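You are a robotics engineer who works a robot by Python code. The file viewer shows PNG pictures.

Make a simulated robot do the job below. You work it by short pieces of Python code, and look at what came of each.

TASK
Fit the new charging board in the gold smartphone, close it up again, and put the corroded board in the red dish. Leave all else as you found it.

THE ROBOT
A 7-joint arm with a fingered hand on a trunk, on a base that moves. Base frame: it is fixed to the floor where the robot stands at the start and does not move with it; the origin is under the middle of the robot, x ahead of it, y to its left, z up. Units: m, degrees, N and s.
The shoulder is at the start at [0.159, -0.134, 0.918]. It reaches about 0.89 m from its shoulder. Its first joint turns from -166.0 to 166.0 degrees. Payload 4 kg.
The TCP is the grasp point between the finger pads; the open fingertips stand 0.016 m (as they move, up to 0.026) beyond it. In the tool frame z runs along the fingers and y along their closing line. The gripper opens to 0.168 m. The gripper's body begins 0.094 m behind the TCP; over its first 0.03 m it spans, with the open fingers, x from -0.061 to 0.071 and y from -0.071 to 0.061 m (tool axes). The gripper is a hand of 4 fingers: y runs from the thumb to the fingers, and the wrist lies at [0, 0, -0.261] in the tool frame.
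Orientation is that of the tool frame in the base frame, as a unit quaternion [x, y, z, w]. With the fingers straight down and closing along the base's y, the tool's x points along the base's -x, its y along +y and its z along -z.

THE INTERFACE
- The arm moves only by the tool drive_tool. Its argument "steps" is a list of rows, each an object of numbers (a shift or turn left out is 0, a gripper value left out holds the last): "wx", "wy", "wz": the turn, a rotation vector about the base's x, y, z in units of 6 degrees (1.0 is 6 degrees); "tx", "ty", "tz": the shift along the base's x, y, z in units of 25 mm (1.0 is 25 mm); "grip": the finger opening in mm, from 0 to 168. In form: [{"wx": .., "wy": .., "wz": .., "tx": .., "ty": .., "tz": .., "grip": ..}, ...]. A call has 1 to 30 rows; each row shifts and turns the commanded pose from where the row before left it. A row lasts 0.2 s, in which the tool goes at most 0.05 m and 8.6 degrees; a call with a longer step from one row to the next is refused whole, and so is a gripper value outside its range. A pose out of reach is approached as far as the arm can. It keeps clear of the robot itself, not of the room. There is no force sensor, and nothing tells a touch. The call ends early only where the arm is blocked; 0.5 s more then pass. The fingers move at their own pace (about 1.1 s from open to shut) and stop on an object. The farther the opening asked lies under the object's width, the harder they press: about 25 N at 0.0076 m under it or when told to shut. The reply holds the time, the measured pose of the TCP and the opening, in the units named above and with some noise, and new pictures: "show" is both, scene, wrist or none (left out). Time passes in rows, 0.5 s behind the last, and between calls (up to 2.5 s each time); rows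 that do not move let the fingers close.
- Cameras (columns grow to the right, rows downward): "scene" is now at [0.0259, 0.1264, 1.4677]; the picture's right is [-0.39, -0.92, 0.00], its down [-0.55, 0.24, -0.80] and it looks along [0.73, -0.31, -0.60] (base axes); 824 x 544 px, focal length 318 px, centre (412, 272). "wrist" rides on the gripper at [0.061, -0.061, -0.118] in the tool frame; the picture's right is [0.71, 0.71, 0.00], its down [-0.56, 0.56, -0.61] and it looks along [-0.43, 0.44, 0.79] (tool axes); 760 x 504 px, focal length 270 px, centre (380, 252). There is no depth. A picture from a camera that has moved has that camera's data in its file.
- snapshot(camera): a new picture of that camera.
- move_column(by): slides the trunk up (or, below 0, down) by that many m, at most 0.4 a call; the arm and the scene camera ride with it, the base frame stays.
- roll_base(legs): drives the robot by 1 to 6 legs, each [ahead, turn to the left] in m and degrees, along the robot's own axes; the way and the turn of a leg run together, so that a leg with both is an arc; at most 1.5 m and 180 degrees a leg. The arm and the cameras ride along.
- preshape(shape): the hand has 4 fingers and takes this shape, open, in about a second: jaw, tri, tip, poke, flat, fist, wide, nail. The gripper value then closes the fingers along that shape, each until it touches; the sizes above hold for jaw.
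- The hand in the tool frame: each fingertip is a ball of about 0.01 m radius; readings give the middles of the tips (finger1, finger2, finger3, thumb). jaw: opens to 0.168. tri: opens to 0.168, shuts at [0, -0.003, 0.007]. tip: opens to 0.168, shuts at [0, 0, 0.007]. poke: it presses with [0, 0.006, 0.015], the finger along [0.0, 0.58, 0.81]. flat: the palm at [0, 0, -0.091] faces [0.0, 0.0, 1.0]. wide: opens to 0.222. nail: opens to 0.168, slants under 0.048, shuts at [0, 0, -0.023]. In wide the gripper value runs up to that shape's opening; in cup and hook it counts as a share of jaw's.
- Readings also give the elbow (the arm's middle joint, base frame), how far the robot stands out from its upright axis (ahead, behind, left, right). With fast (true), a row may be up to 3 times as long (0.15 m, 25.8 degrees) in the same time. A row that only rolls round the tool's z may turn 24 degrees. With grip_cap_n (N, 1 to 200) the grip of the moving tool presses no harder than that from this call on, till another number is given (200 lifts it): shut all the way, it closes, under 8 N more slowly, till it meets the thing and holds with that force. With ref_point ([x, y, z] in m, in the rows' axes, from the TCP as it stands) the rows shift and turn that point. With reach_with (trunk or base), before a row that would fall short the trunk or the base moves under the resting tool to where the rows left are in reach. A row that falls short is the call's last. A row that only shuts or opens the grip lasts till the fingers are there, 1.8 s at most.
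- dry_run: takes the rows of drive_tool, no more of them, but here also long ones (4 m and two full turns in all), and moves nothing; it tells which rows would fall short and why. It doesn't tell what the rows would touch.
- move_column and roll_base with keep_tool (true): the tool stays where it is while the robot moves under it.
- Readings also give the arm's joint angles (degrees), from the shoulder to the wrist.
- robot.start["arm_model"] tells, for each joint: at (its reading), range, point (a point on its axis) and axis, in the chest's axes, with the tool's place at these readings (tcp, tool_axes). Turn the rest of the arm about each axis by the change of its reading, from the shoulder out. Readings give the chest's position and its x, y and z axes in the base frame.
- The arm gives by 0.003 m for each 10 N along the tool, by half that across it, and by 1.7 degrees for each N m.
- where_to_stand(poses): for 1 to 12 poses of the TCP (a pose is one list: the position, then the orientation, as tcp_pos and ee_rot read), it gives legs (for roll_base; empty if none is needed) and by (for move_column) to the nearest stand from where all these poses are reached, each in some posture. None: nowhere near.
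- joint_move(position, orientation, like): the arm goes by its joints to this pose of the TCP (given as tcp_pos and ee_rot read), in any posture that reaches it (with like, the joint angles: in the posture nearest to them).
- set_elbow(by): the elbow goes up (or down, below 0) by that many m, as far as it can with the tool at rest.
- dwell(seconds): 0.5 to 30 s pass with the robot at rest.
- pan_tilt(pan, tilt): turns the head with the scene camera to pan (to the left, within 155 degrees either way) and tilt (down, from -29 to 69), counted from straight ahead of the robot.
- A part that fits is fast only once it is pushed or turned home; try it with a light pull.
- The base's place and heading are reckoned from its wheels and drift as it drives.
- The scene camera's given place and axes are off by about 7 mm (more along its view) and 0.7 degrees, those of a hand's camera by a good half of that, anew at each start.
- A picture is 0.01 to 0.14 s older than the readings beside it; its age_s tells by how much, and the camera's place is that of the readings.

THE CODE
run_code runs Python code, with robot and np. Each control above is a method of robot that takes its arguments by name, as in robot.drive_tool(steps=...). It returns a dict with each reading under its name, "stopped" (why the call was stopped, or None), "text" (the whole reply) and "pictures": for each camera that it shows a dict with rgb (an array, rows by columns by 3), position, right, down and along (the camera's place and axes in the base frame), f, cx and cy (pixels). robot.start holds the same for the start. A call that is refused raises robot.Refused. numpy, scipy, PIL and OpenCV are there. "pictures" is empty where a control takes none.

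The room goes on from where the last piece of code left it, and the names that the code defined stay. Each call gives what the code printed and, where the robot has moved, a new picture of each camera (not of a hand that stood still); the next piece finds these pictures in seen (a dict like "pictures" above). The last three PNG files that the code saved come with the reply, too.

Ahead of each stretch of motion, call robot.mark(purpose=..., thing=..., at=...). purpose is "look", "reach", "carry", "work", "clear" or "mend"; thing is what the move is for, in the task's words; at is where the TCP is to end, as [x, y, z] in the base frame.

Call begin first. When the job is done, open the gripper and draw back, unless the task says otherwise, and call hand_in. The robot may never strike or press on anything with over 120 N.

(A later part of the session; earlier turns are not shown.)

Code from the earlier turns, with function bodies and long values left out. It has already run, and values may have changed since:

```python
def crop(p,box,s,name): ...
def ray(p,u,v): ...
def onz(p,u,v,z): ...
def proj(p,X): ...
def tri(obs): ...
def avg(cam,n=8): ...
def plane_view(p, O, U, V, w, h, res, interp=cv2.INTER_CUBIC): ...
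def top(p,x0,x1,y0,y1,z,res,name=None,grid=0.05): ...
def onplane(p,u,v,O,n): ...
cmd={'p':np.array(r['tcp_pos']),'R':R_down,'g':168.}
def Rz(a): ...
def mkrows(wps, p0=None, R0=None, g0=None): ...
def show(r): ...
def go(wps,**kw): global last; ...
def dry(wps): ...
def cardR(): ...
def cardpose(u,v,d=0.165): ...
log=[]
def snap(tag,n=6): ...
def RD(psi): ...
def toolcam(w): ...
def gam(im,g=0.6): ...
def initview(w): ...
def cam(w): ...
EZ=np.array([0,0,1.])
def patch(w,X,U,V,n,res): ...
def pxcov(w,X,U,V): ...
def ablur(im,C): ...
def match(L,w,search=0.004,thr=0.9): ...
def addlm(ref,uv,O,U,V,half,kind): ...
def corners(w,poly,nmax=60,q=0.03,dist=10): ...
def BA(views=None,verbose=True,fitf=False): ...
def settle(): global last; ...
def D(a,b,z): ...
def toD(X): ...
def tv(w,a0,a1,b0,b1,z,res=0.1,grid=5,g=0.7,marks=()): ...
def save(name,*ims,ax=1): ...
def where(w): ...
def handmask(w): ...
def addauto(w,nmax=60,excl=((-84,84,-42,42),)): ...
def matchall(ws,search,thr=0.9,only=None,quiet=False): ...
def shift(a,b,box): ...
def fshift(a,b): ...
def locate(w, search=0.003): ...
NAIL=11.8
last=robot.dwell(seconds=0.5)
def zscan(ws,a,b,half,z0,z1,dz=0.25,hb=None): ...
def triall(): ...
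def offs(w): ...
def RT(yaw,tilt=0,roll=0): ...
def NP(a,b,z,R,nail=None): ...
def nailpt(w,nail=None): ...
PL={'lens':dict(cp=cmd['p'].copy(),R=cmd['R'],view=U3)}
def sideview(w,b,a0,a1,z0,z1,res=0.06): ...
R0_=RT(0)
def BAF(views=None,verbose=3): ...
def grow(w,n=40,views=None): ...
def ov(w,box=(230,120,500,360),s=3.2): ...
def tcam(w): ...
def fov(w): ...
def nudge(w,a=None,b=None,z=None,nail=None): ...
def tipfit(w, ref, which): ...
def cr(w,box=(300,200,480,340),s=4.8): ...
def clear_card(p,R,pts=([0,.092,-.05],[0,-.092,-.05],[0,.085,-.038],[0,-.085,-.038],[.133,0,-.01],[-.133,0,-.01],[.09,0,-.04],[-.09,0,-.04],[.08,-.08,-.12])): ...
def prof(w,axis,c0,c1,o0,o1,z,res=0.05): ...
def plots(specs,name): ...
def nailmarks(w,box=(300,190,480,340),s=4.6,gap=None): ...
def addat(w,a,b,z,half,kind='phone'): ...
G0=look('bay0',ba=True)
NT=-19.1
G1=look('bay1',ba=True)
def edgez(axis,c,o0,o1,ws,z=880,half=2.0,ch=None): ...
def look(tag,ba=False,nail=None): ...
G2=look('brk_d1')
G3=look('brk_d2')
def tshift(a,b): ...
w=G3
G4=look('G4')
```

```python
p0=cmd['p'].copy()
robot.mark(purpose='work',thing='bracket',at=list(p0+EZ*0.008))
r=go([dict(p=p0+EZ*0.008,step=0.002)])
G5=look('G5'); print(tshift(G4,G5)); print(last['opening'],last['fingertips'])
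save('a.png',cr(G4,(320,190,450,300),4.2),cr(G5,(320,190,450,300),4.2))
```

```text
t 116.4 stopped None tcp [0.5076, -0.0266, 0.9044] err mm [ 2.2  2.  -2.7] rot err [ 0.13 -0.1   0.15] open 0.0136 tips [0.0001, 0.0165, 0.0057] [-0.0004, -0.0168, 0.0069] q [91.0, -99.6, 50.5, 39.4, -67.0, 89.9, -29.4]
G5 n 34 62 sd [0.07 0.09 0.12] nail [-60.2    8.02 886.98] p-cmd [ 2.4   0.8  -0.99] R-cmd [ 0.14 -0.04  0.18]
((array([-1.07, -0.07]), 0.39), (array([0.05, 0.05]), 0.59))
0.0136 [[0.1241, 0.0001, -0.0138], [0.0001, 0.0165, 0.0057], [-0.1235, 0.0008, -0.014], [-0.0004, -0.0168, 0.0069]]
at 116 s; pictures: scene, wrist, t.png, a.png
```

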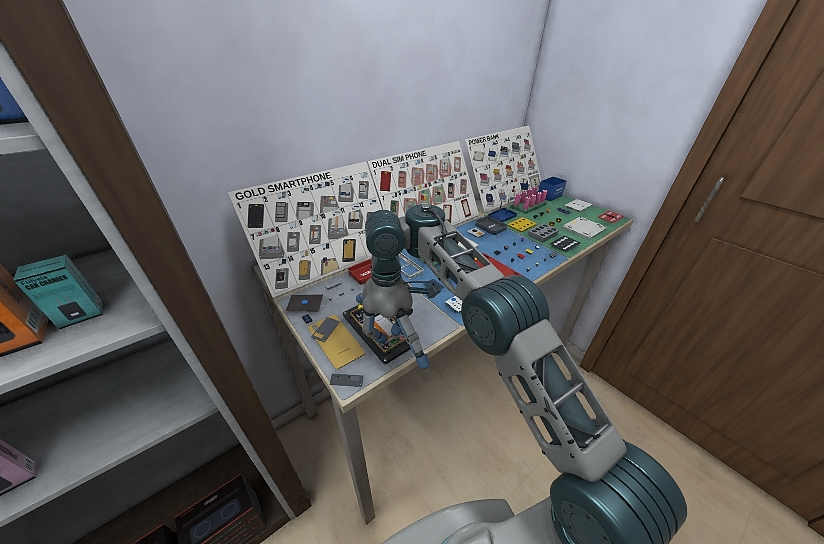

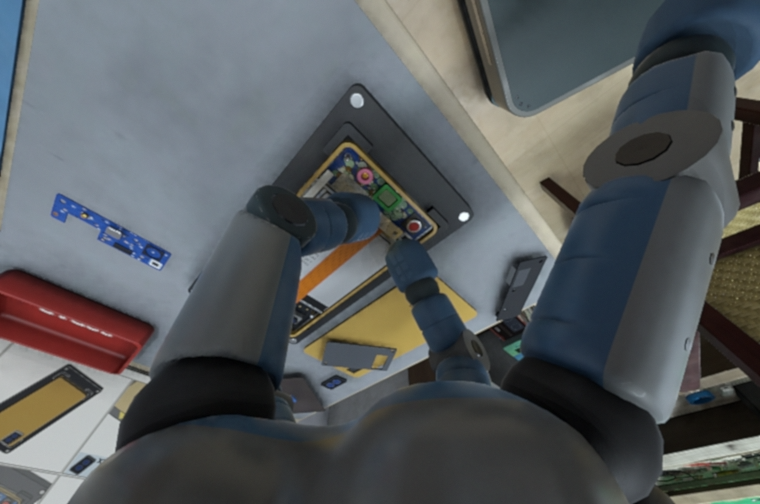

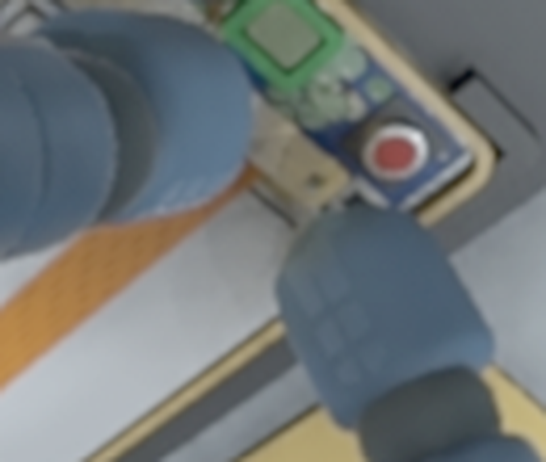

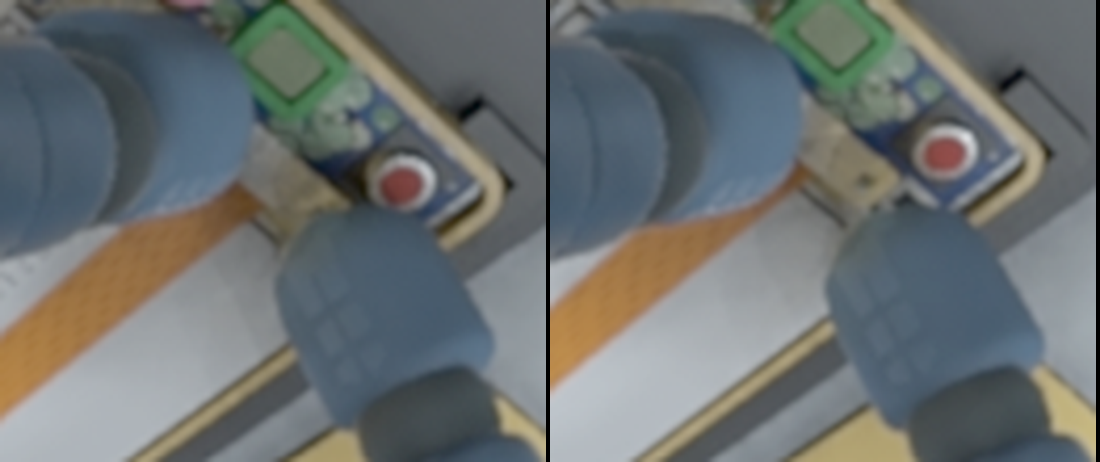

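```python
print(G5.keys())
for w in log:
    if w.get('shape')=='tip' or w.get('tag','').startswith('B'):
        print(w.get('tag'),w.get('shape'),w.get('opening'),w.get('tips') if 'tips' in w else None)
save('a.png',tv(G2,-85,-45,-15,40,880.4,res=0.1),tv(G3,-85,-45,-15,40,880.4,res=0.1),ax=0)
save('b.png',tv(G4,-85,-45,-15,40,880.4,res=0.1),tv(G5,-85,-45,-15,40,880.4,res=0.1),ax=0)
```

```text
dict_keys(['position', 'right', 'down', 'along', 'f', 'cx', 'cy', 'age_s', 'rgb', 'tcp', 'quat', 'cp', 'cR', 'tag', 'tips', 'q', 'opening', 'R2', 'p2', 'R1', 'p1', 'R', 'p', 'gray', 'obs', 'sd', 'nl', 'shape'])
brk_d1 tip 0.0222 [[ 0.1219 -0.0001 -0.0109]
 [ 0.0001  0.0129  0.0035]
 [-0.1208 -0.0002 -0.0103]
 [-0.0003 -0.0159  0.0038]]
brk_d2 tip 0.021 [[ 0.1241  0.0001 -0.0138]
 [-0.0001  0.0197  0.0072]
 [-0.1233  0.0006 -0.0124]
 [-0.0002 -0.0194  0.0073]]
G4 tip 0.0136 [[ 0.1241  0.0001 -0.0138]
 [ 0.0001  0.0165  0.0057]
 [-0.1235  0.0008 -0.014 ]
 [-0.0004 -0.0168  0.0069]]
G5 tip 0.0136 [[ 0.1241  0.0001 -0.0138]
 [ 0.0001  0.0165  0.0057]
 [-0.1235  0.0008 -0.014 ]
 [-0.0004 -0.0168  0.0069]]
at 116 s; pictures: a.png, b.png
```

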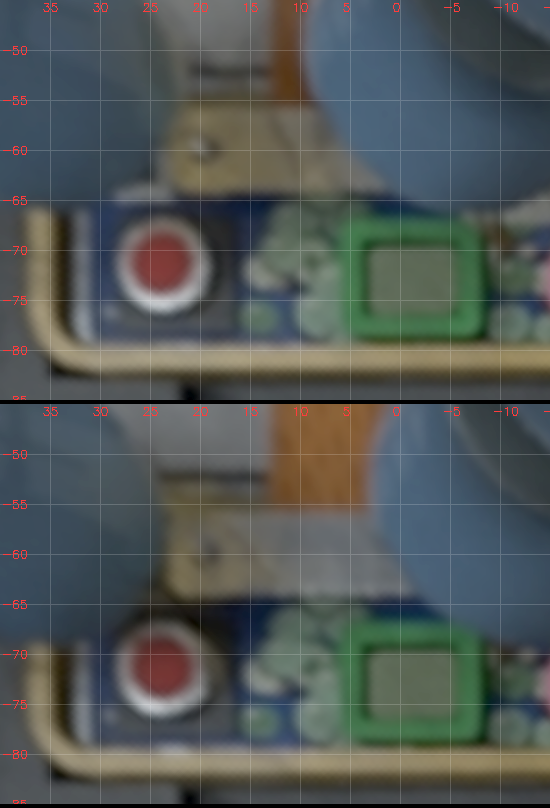

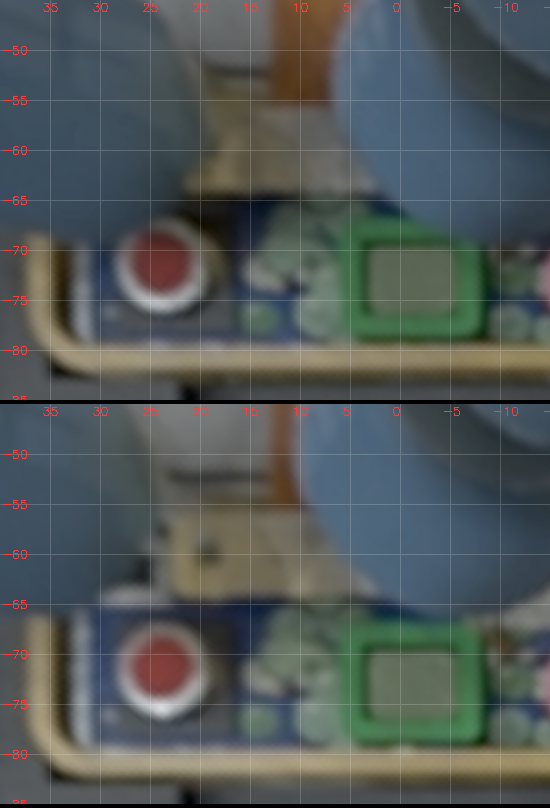

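```python
pt=nudge(G5,-59.9,7.6,878.2,nail=NT)
robot.mark(purpose='mend',thing='bracket',at=list(pt))
r=go([dict(g=20,n=1),dict(p=pt,step=0.003),dict(n=2)])
G6=look('G6'); print(last['opening'],last['fingertips'])
save('a.png',cr(G3,(320,190,450,300),4.2),cr(G6,(320,190,450,300),4.2))
```

```text
t 118.0 stopped None tcp [0.5089, -0.0294, 0.8965] err mm [ 3.1 -0.4 -1.8] rot err [ 0.13 -0.1   0.02] open 0.0204 tips [-0.0001, 0.0192, 0.0061] [0.0007, -0.0199, 0.0067] q [92.2, -100.6, 52.6, 37.4, -67.6, 89.9, -28.9]
G6 n 34 55 sd [0.06 0.08 0.12] nail [-59.49   6.91 878.99] p-cmd [ 2.99  0.24 -0.21] R-cmd [ 0.12 -0.    0.09]
0.0204 [[0.1241, 0.0001, -0.0138], [-0.0001, 0.0192, 0.0061], [-0.1235, 0.0008, -0.014], [0.0007, -0.0199, 0.0067]]
at 118 s; pictures: scene, wrist, t.png, a.png
```

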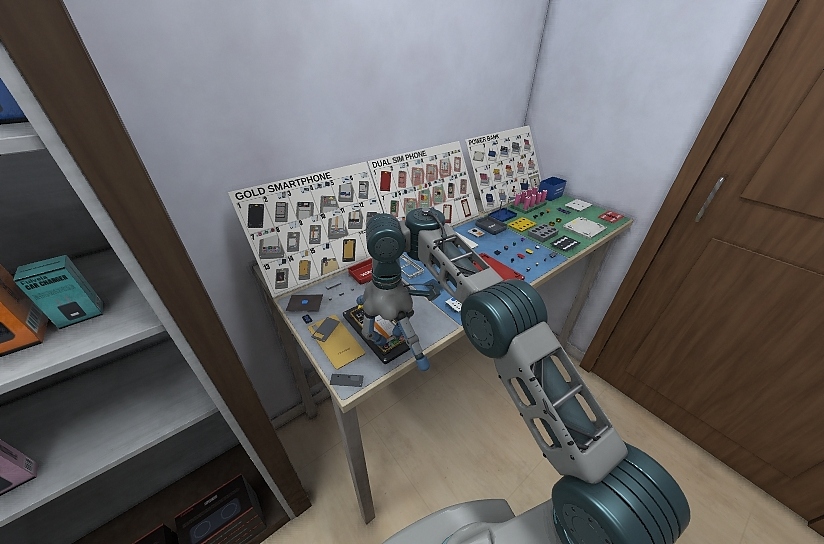

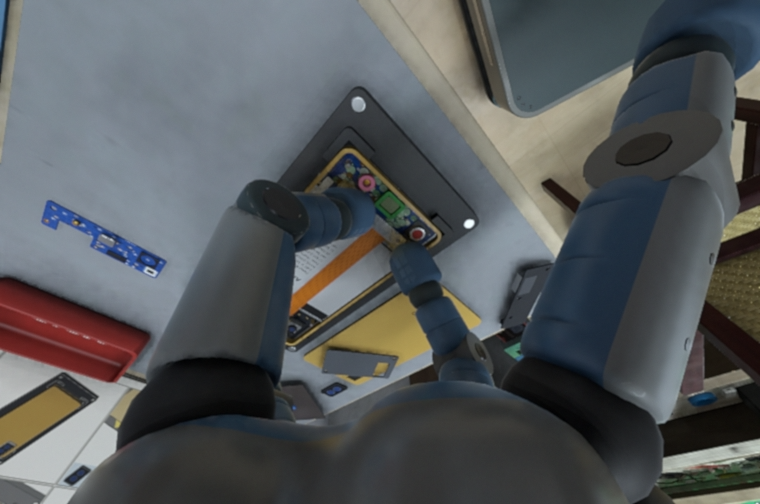

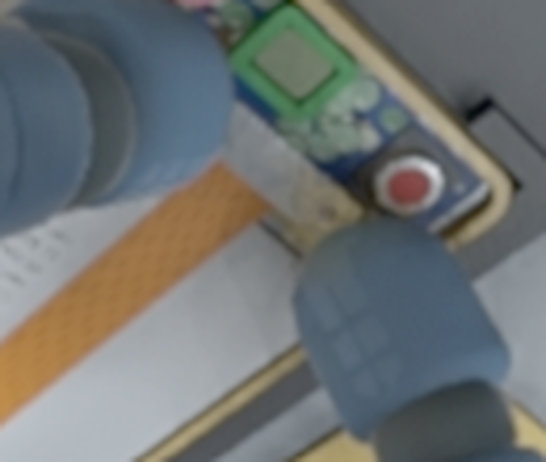

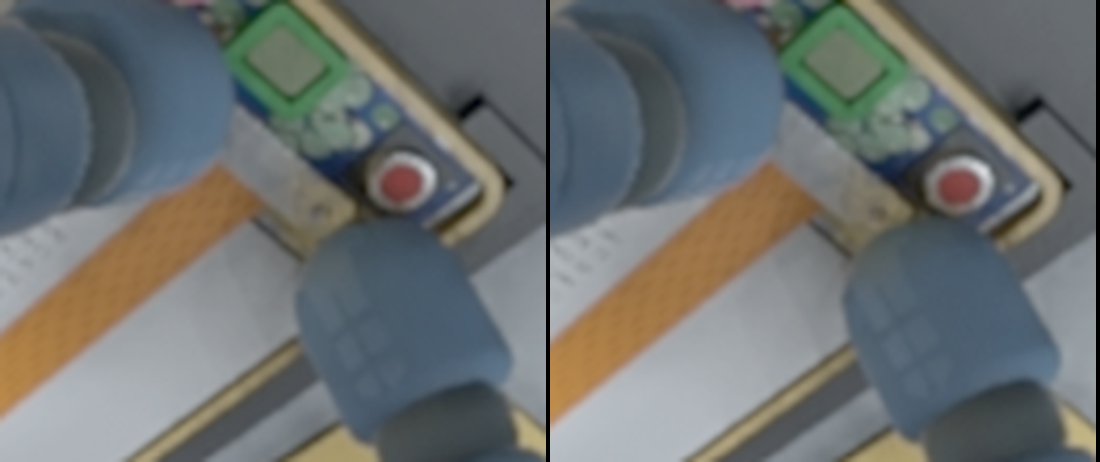

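```python
pt=nudge(G6,-59.7,7.7,877.2,nail=NT)
r=go([dict(p=pt,n=1),dict(n=1)])
G7=look('G7'); print(last['opening'],last['fingertips']); print(tshift(G6,G7))
save('a.png',cr(G6,(320,190,450,300),4.2),cr(G7,(320,190,450,300),4.2))
```

```text
t 118.5 stopped None tcp [0.5078, -0.0266, 0.8964] err mm [ 2.4  1.7 -0.1] rot err [ 0.13 -0.1   0.15] open 0.0204 tips [-0.0001, 0.0192, 0.0061] [0.0007, -0.0199, 0.0067] q [92.8, -101.2, 53.1, 36.8, -67.9, 89.9, -28.7]
G7 n 29 46 sd [0.07 0.1  0.13] nail [-60.4    7.69 877.39] p-cmd [ 2.31  0.05 -0.02] R-cmd [ 0.11 -0.02  0.14]
0.0204 [[0.1241, 0.0001, -0.0138], [-0.0001, 0.0192, 0.0061], [-0.1235, 0.0008, -0.014], [0.0007, -0.0199, 0.0067]]
((array([-1.61,  0.54]), 0.79), (array([0.17, 0.37]), 0.97))
at 119 s; pictures: scene, wrist, t.png, a.png
```

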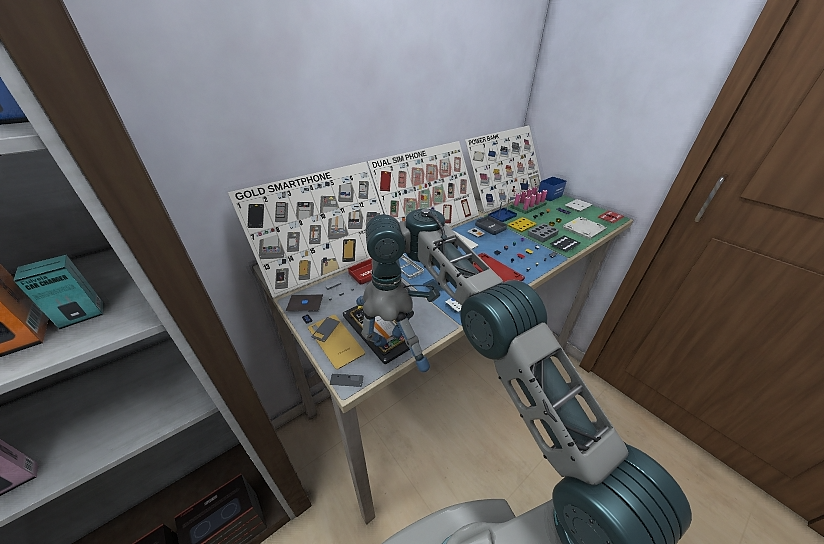

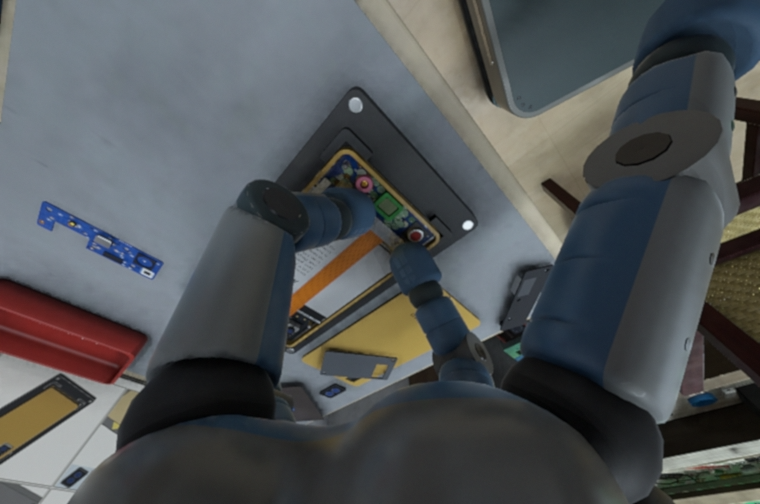

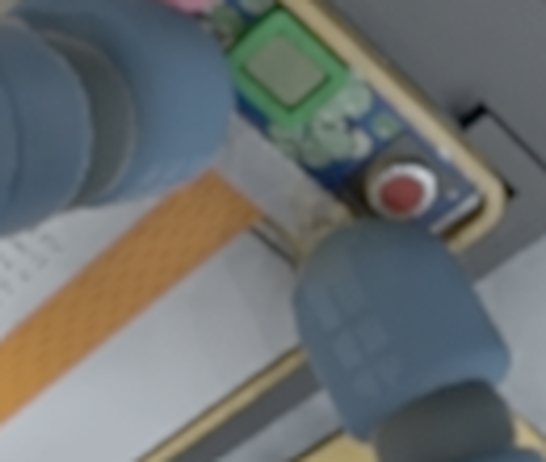

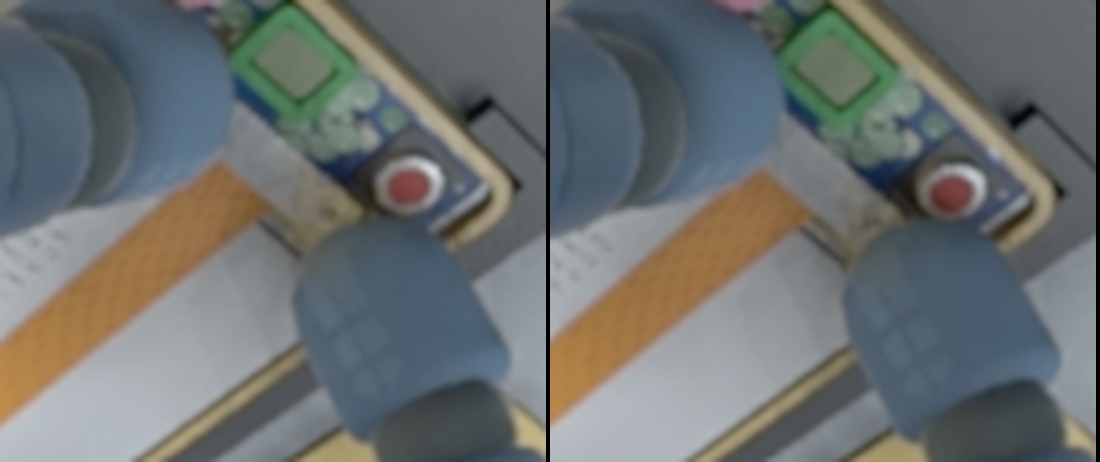

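```python
r=go([dict(g=10,n=1),dict(n=4)])
G8=look('G8'); print(last['opening'],last['fingertips']); print(tshift(G7,G8))
save('a.png',cr(G7,(320,190,450,300),4.2),cr(G8,(320,190,450,300),4.2))
```

```text
t 120.0 stopped None tcp [0.5078, -0.0269, 0.8968] err mm [2.4 1.4 0.3] rot err [ 0.13 -0.1   0.02] open 0.0126 tips [-0.0001, 0.0142, 0.0062] [-0.0002, -0.0136, 0.0054] q [92.8, -101.2, 53.0, 36.9, -67.9, 89.8, -28.7]
G8 n 28 47 sd [0.08 0.1  0.13] nail [-60.44   7.55 877.44] p-cmd [ 2.3  -0.09  0.03] R-cmd [ 0.12 -0.03  0.12]
0.0126 [[0.1069, 0.0003, 0.0004], [-0.0001, 0.0142, 0.0062], [-0.1066, -0.0005, 0.0002], [-0.0002, -0.0136, 0.0054]]
((array([0.31, 0.45]), 0.53), (array([-2.37,  1.62]), 0.46))
at 120 s; pictures: scene, wrist, t.png, a.png
```

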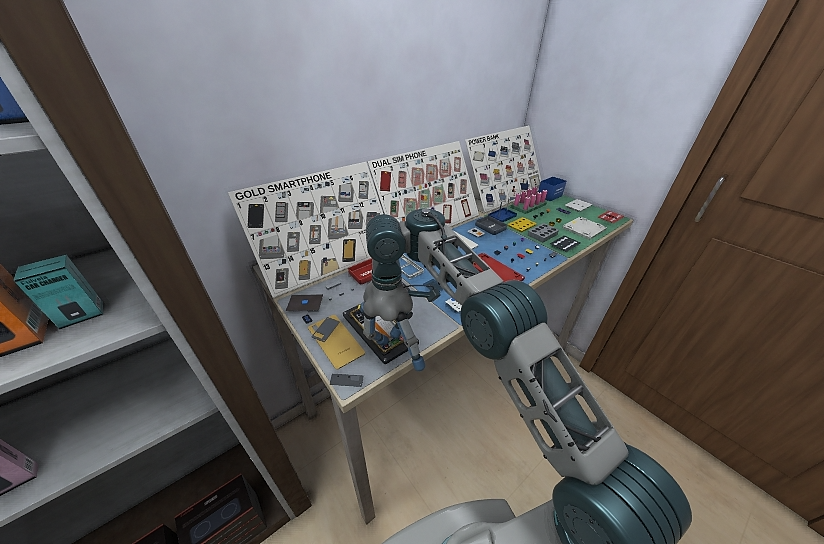

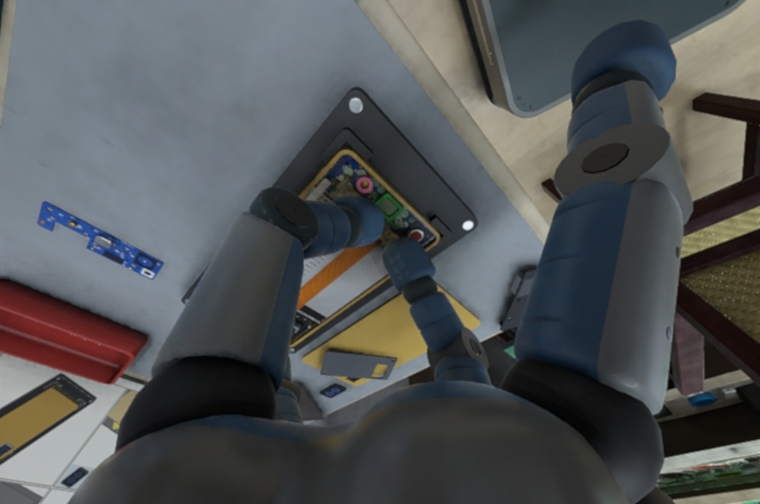

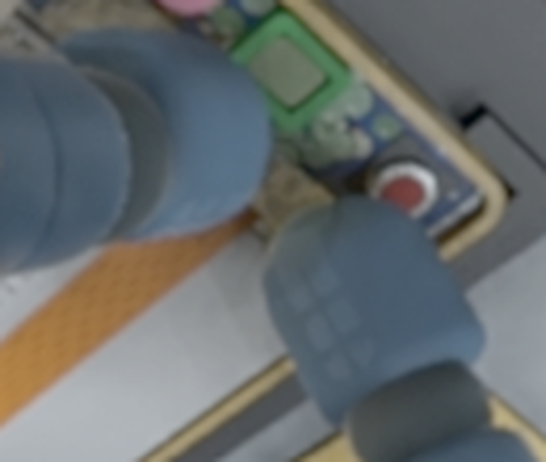

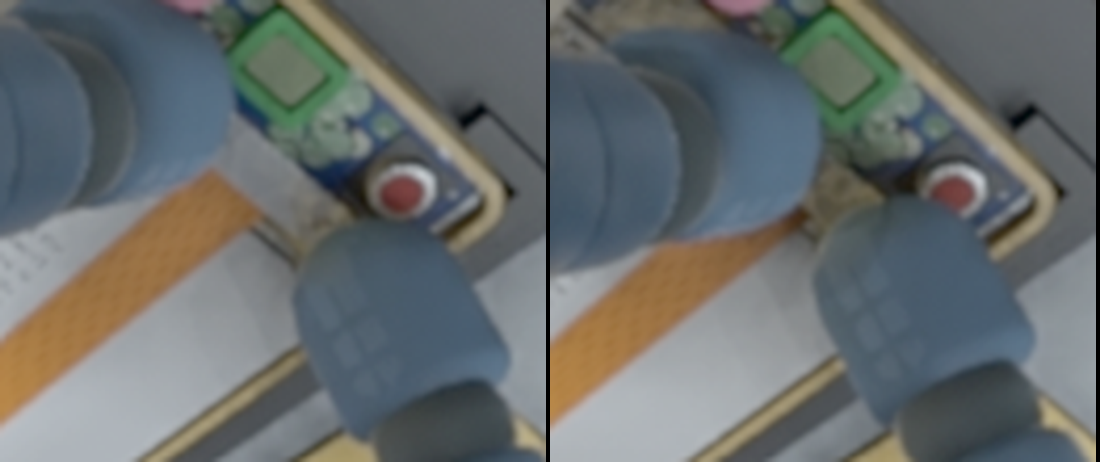

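```python
p0=cmd['p'].copy()
robot.mark(purpose='work',thing='bracket',at=list(p0+EZ*0.012))
r=go([dict(p=p0+EZ*0.012,step=0.003)])
G9=look('G9'); print(tshift(G8,G9)); print(last['opening'],last['fingertips'])
save('a.png',cr(G8,(320,190,450,300),4.2),cr(G9,(320,190,450,300),4.2))
```

```text
t 121.3 stopped None tcp [0.5083, -0.0286, 0.9082] err mm [ 2.9 -0.3 -0.3] rot err [ 0.13 -0.1   0.02] open 0.0121 tips [-0.0001, 0.0142, 0.0062] [0.0004, -0.0125, 0.0064] q [90.8, -99.3, 50.2, 39.8, -67.0, 89.9, -29.4]
G9 n 32 57 sd [0.08 0.11 0.15] nail [-60.57   7.44 888.73] p-cmd [ 2.2  -0.24 -0.68] R-cmd [ 0.14 -0.02  0.14]
((array([-1.79, -0.99]), 0.32), (array([0.5 , 0.56]), 0.66))
0.0121 [[0.0975, -0.0002, 0.0048], [-0.0001, 0.0142, 0.0062], [-0.0967, 0.0005, 0.0049], [0.0004, -0.0125, 0.0064]]
at 121 s; pictures: scene, wrist, t.png, a.png
```

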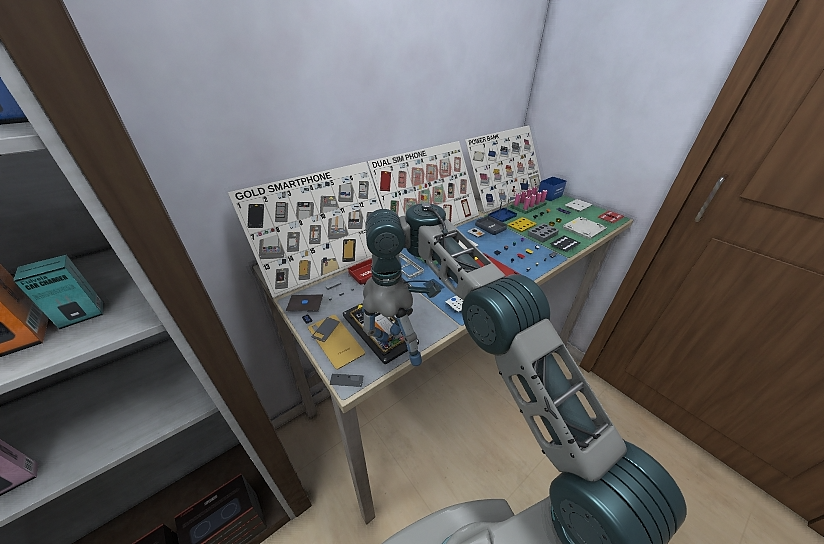

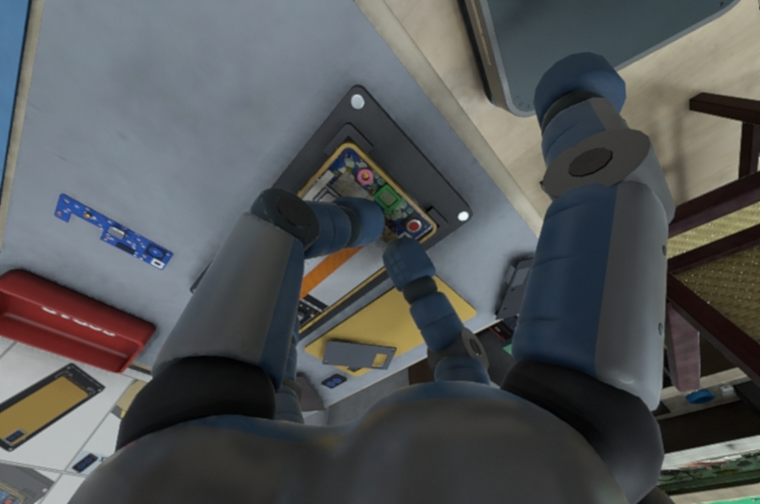

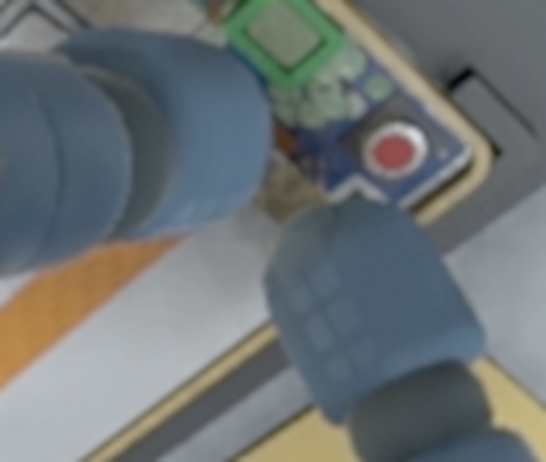

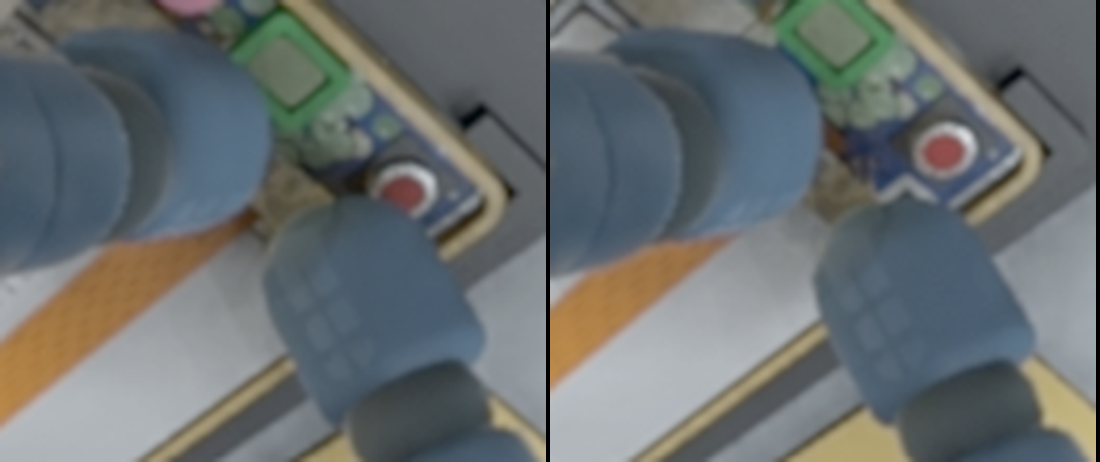

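```python
print([(w['tag'],np.round(toD(w['p']),0)) for w in log if 'p' in w])
```

```text
[('start', array([-184.,    7., 1036.])), ('card1', array([ 313., -146., 1074.])), ('card2', array([290.,  59., 991.])), ('mat1', array([144.,  14., 949.])), ('lens_hover_b', array([ 59.,  27., 910.])), ('lens_hover2', array([ 61.,  26., 895.])), ('lens_d1', array([ 63.,  23., 877.])), ('lens_d', array([ 63.,  23., 875.])), ('lens_d', array([ 62.,  21., 874.])), ('lens_d', array([ 63.,  22., 872.])), ('lens_d', array([ 63.,  22., 871.])), ('lens_grip', array([ 62.,  23., 872.])), ('lens_grip2', array([ 62.,  23., 872.])), ('lens_grip3', array([ 62.,  23., 873.])), ('lens_up', array([ 62.,  22., 905.])), ('lens_up2', array([ 62.,  23., 905.])), ('lens_low', array([135.,  -1., 866.])), ('lens_low1', array([135.,  -1., 863.])), ('lens_edge', array([140., 130., 857.])), ('lens_set', array([140., 129., 851.])), ('lens_left', array([139., 131., 895.])), ('back_hover', array([ -0.,  -1., 916.])), ('back_low', array([ -2.,  -0., 887.])), ('back_grip', array([ -1.,  -1., 884.])), ('back_low2', array([ -0.,  -1., 891.])), ('back_grip2', array([ -1.,  -1., 890.])), ('back_lift', array([ -1.,  -0., 898.])), ('back_low3', array([ -1.,  -1., 889.])), ('back_grip3', array([ -1.,  -1., 889.])), ('back_lift2', array([ -1.,  -0., 899.])), ('back_set', array([ 32., 110., 881.])), ('back_set2', array([ 32., 110., 880.])), ('back_left', array([ 33., 110., 915.])), ('inside0', array([ -8.,  19., 912.])), ('sheet_hover', array([ -9.,   2., 874.])), ('sheet_d1', array([ -8.,   3., 870.])), ('sheet_d2', array([ -8.,   2., 868.])), ('sheet_grip', array([ -8.,   3., 869.])), ('sheet_up', array([ -8.,   2., 881.])), ('sheet_d3', array([ -8.,   2., 867.])), ('sheet_grip2', array([ -7.,   2., 867.])), ('sheet_up2',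 array([ -8.,   1., 889.])), ('sheet_over', array([201., 115., 863.])), ('sheet_set', array([199., 111., 857.])), ('sheet_left', array([198., 112., 892.])), ('top_hover', array([ 57.,  -2., 889.])), ('top_d1', array([ 56.,  -1., 871.])), ('top_d2', array([ 57.,  -1., 868.])), ('top_d3', array([ 57.,  -1., 868.])), ('top_grip', array([ 57.,  -1., 867.])), ('top_up', array([ 57.,  -1., 889.])), ('top_over', array([ 74., 106., 860.])), ('top_set', array([ 74., 108., 854.])), ('top_left', array([ 74., 108., 892.])), ('spk_hover', array([-66.,   1., 886.])), ('spk_d1', array([-66.,  -1., 874.])), ('spk_d2', array([-66.,  -2., 867.])), ('spk_grip', array([-67.,  -2., 869.])), ('spk_up', array([-67.,  -2., 888.])), ('spk_over', array([-86., 135., 855.])), ('spk_set', array([-85., 135., 852.])), ('spk_left', array([-84., 137., 885.])), ('bay0', array([-51.,  -5., 891.])), ('bay1', array([-59.,   6., 912.])), ('brk_d1', array([-60.,   8., 902.])), ('brk_d2', array([-60.,   8., 899.])), ('G4', array([-60.,   8., 898.])), ('G5', array([-60.,   8., 906.])), ('G6', array([-59.,   7., 898.])), ('G7', array([-60.,   8., 896.])), ('G8', array([-60.,   8., 897.])), ('G9', array([-61.,   7., 908.]))]
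at 121 s; pictures: none, as the robot has not moved
```

```python
L={w['tag']:w for w in log}
save('a.png',tv(L['mat1'],120,260,-70,160,867.2,res=0.25,grid=10))
save('b.png',tv(L['sheet_left'],120,260,-70,160,867.2,res=0.25,grid=10))
save('c.png',gam(L['mat1']['rgb']))
```

```text
at 121 s; pictures: a.png, b.png, c.png
```

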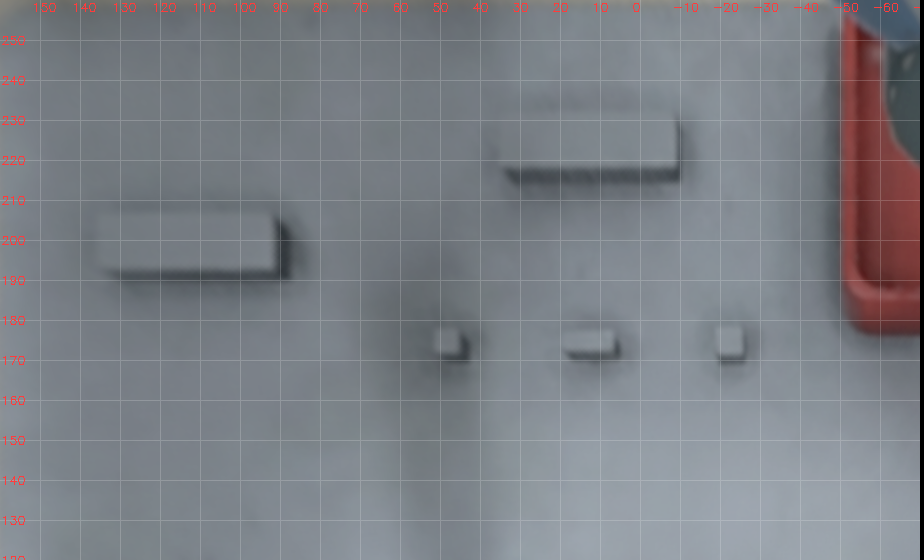

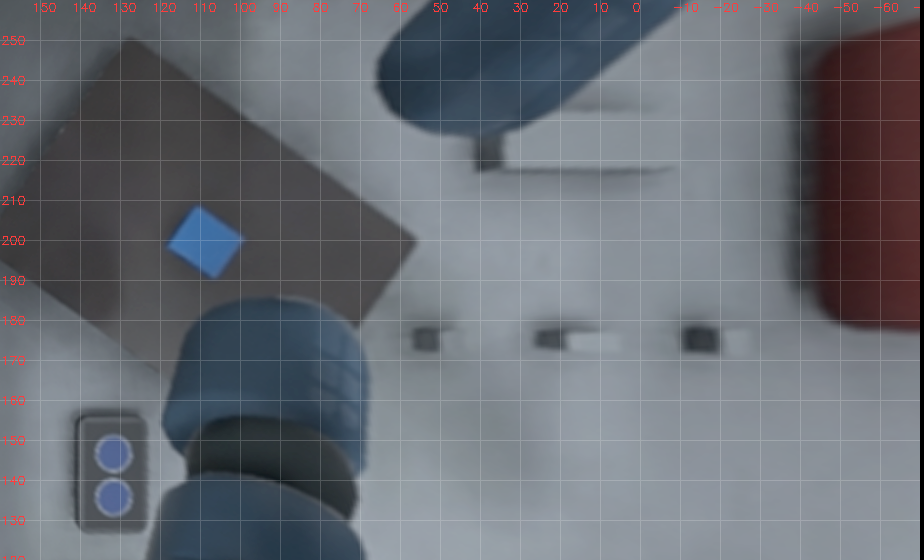

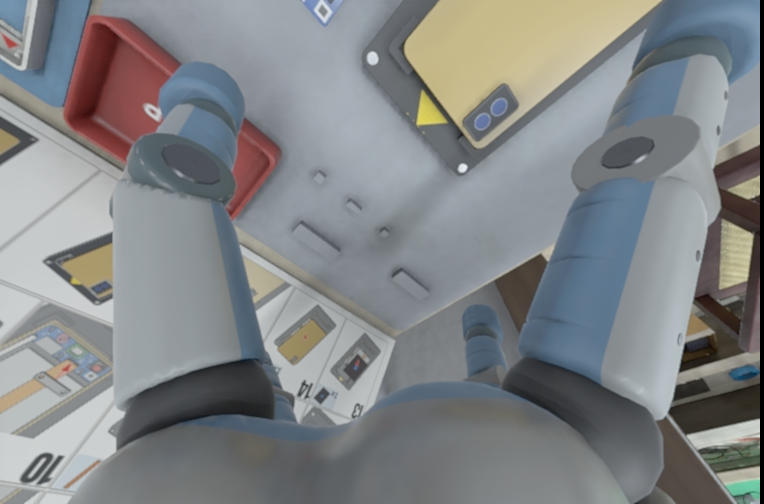

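```python
PL['brk']=dict(grip=G8,lift=G9,orig=G3,R=R0_)
o=offs(G9)
pt=NP(-30,-92,863.5,R0_,NT)-o
robot.mark(purpose='carry',thing='bracket',at=list(pt))
wps=[dict(p=NP(-55,-20,895,R0_,NT)-o,step=0.02),dict(p=NP(-35,-82,892,R0_,NT)-o,step=0.025),dict(p=NP(-30,-92,875,R0_,NT)-o,step=0.012),dict(p=pt,step=0.005)]
r=go(wps)
G10=look('G10'); print(tshift(G9,G10)); print(last['opening'],last['fingertips'])
save('a.png',cr(G9,(320,190,450,300),4.2),cr(G10,(320,190,450,300),4.2))
```

```text
t 123.8 stopped None tcp [0.5631, -0.1151, 0.8822] err mm [ 2.7  1.4 -1.1] rot err [ 0.13 -0.1   0.15] open 0.012 tips [-0.0001, 0.0134, 0.0055] [0.0004, -0.0125, 0.0064] q [82.8, -80.4, 56.6, 33.4, -67.0, 89.9, -40.4]
G10 n 3 36 sd [0.27 0.37 0.3 ] nail [-29.67 -92.28 862.82] p-cmd [ 2.58 -0.46 -1.35] R-cmd [ 0.12 -0.05  0.18]
((array([-0.44,  0.3 ]), 0.39), None)
0.012 [[0.0991, 0.0003, 0.0043], [-0.0001, 0.0134, 0.0055], [-0.0992, 0.0001, 0.0041], [0.0004, -0.0125, 0.0064]]
at 124 s; pictures: scene, wrist, t.png, a.png
```

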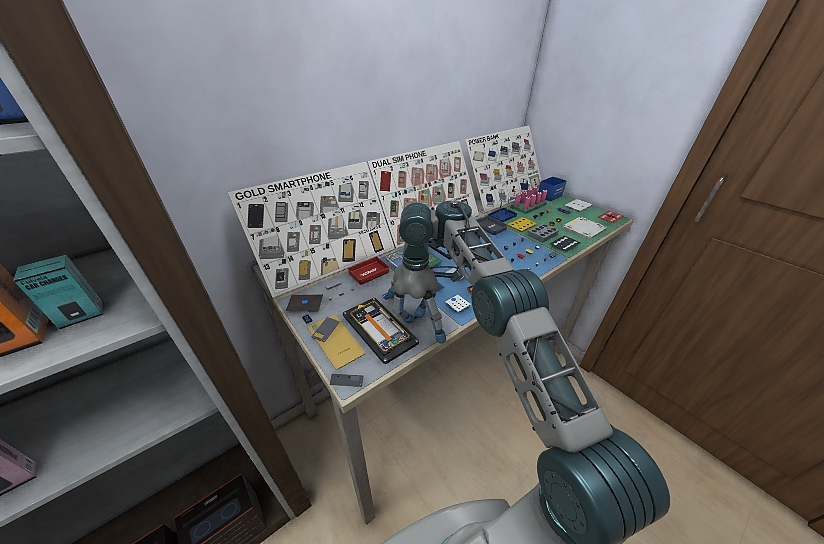

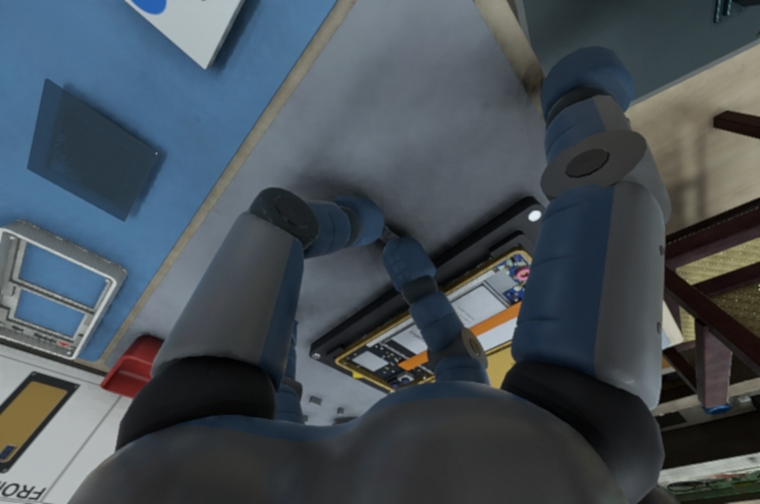

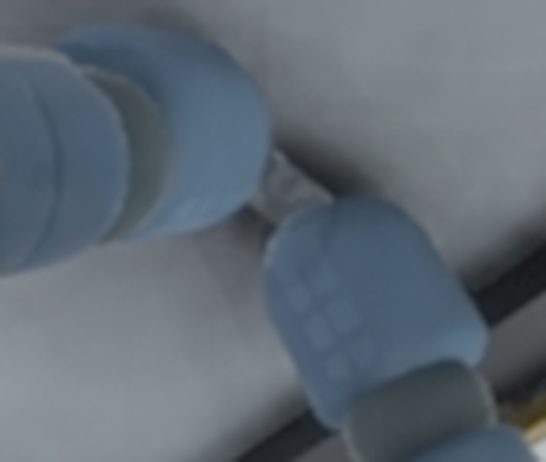

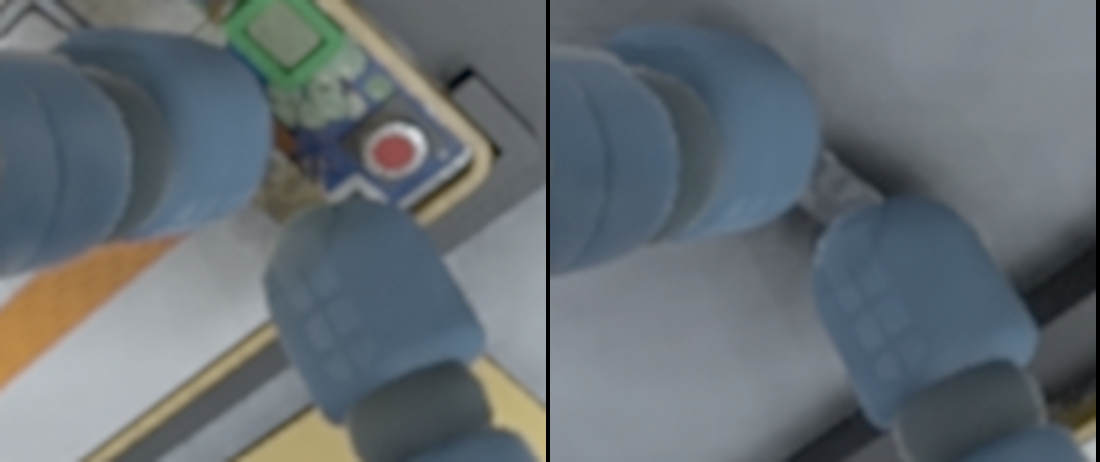

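```python
pt=cmd['p']-EZ*0.0022
r=go([dict(p=pt,n=1),dict(n=1),dict(g=21,n=1),dict(n=1)])
G11=look('G11'); PL['brk'].update(cp=cmd['p'].copy(),view=G11); print(last['opening'],last['fingertips'])
pu=cmd['p']+EZ*0.035
robot.mark(purpose='clear',thing='bracket',at=list(pu))
r=go([dict(p=cmd['p']+EZ*0.008,n=1),dict(p=pu,step=0.015)])
G12=look('G12'); PL['brk']['after']=G12
save('a.png',cr(G11,(320,190,450,300),4.2),cr(G12,(320,170,450,280),4.2))
save('b.png',tv(G12,-50,-10,-120,-65,862.2))
```

```text
t 125.3 stopped None tcp [0.5617, -0.116, 0.8795] err mm [ 1.3  0.5 -1.6] rot err [ 0.13 -0.1   0.02] open 0.0226 tips [0.0, 0.0194, 0.0064] [0.0009, -0.0204, 0.0064] q [83.1, -80.7, 57.1, 32.9, -67.1, 89.9, -40.3]
G11 n 9 47 sd [0.27 0.19 0.26] nail [-29.6  -92.3  861.08] p-cmd [ 2.65 -0.47 -0.9 ] R-cmd [ 0.14 -0.04  0.14]
0.0226 [[0.1245, 0.0002, -0.0128], [0.0, 0.0194, 0.0064], [-0.1242, -0.0005, -0.0124], [0.0009, -0.0204, 0.0064]]
t 126.3 stopped None tcp [0.5629, -0.1149, 0.9134] err mm [ 2.5  1.6 -2.7] rot err [ 0.13 -0.1   0.15] open 0.0227 tips [0.0, 0.0194, 0.0064] [-0.0001, -0.0202, 0.0072] q [77.4, -74.7, 48.5, 41.5, -64.9, 89.8, -42.8]
G12 n 22 39 sd [0.11 0.14 0.16] nail [-29.76 -91.91 895.28] p-cmd [ 2.38 -0.13 -1.7 ] R-cmd [ 0.13 -0.07  0.15]
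at 126 s; pictures: scene, wrist, t.png, a.png, b.png
```

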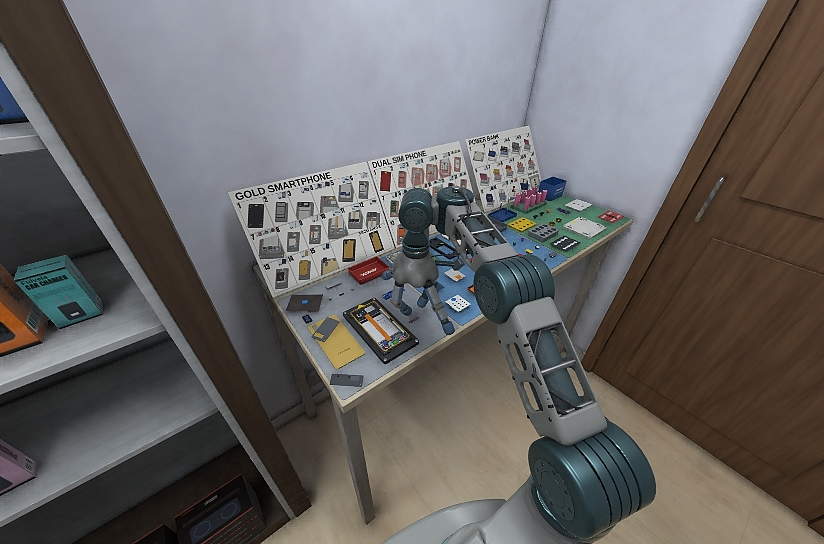

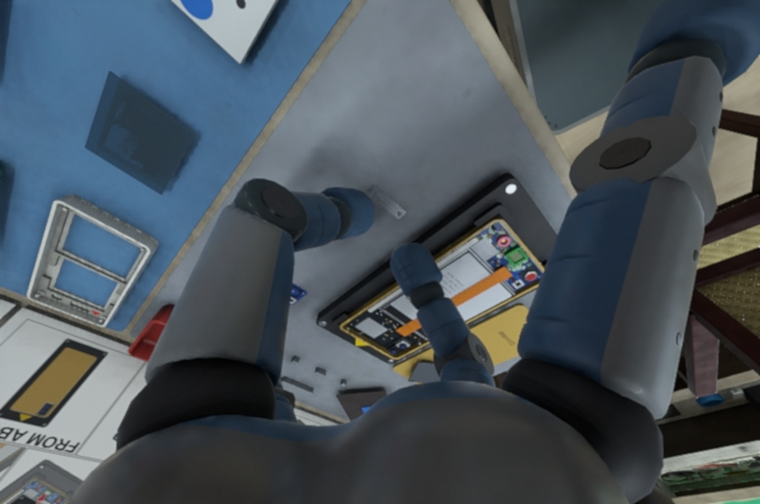

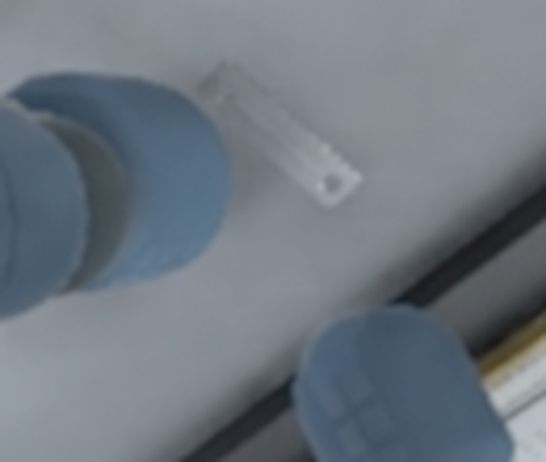

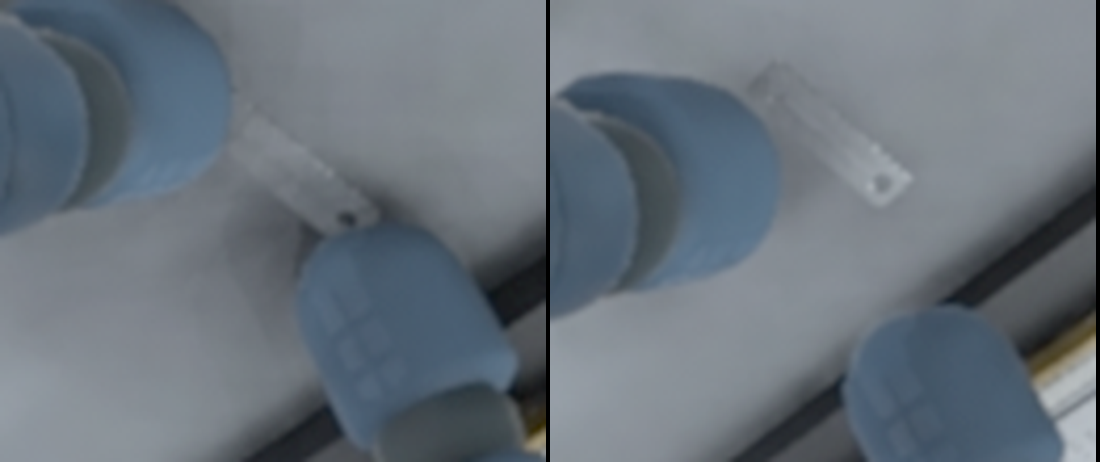

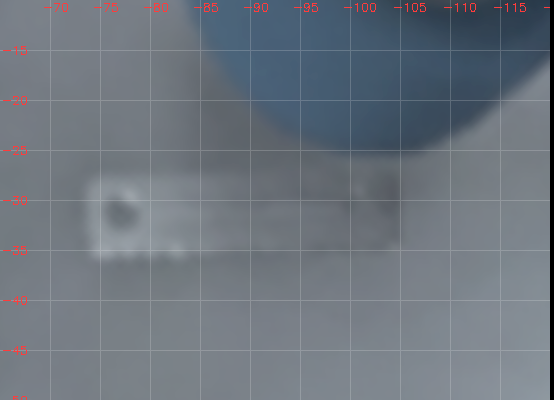

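```python
save('a.png',tv(G12,-90,85,-45,45,879.3,res=0.18,grid=10),tv(G10,-90,85,-45,45,879.3,res=0.18,grid=10))
save('b.png',tv(L['top_left'],-90,85,-45,45,879.3,res=0.18,grid=10),tv(L['bay0'],-90,85,-45,45,879.3,res=0.18,grid=10))
save('c.png',tv(L['top_up'],-90,85,-45,45,879.3,res=0.18,grid=10),tv(L['spk_hover'],-90,85,-45,45,879.3,res=0.18,grid=10))
```

```text
at 126 s; pictures: a.png, b.png, c.png
```

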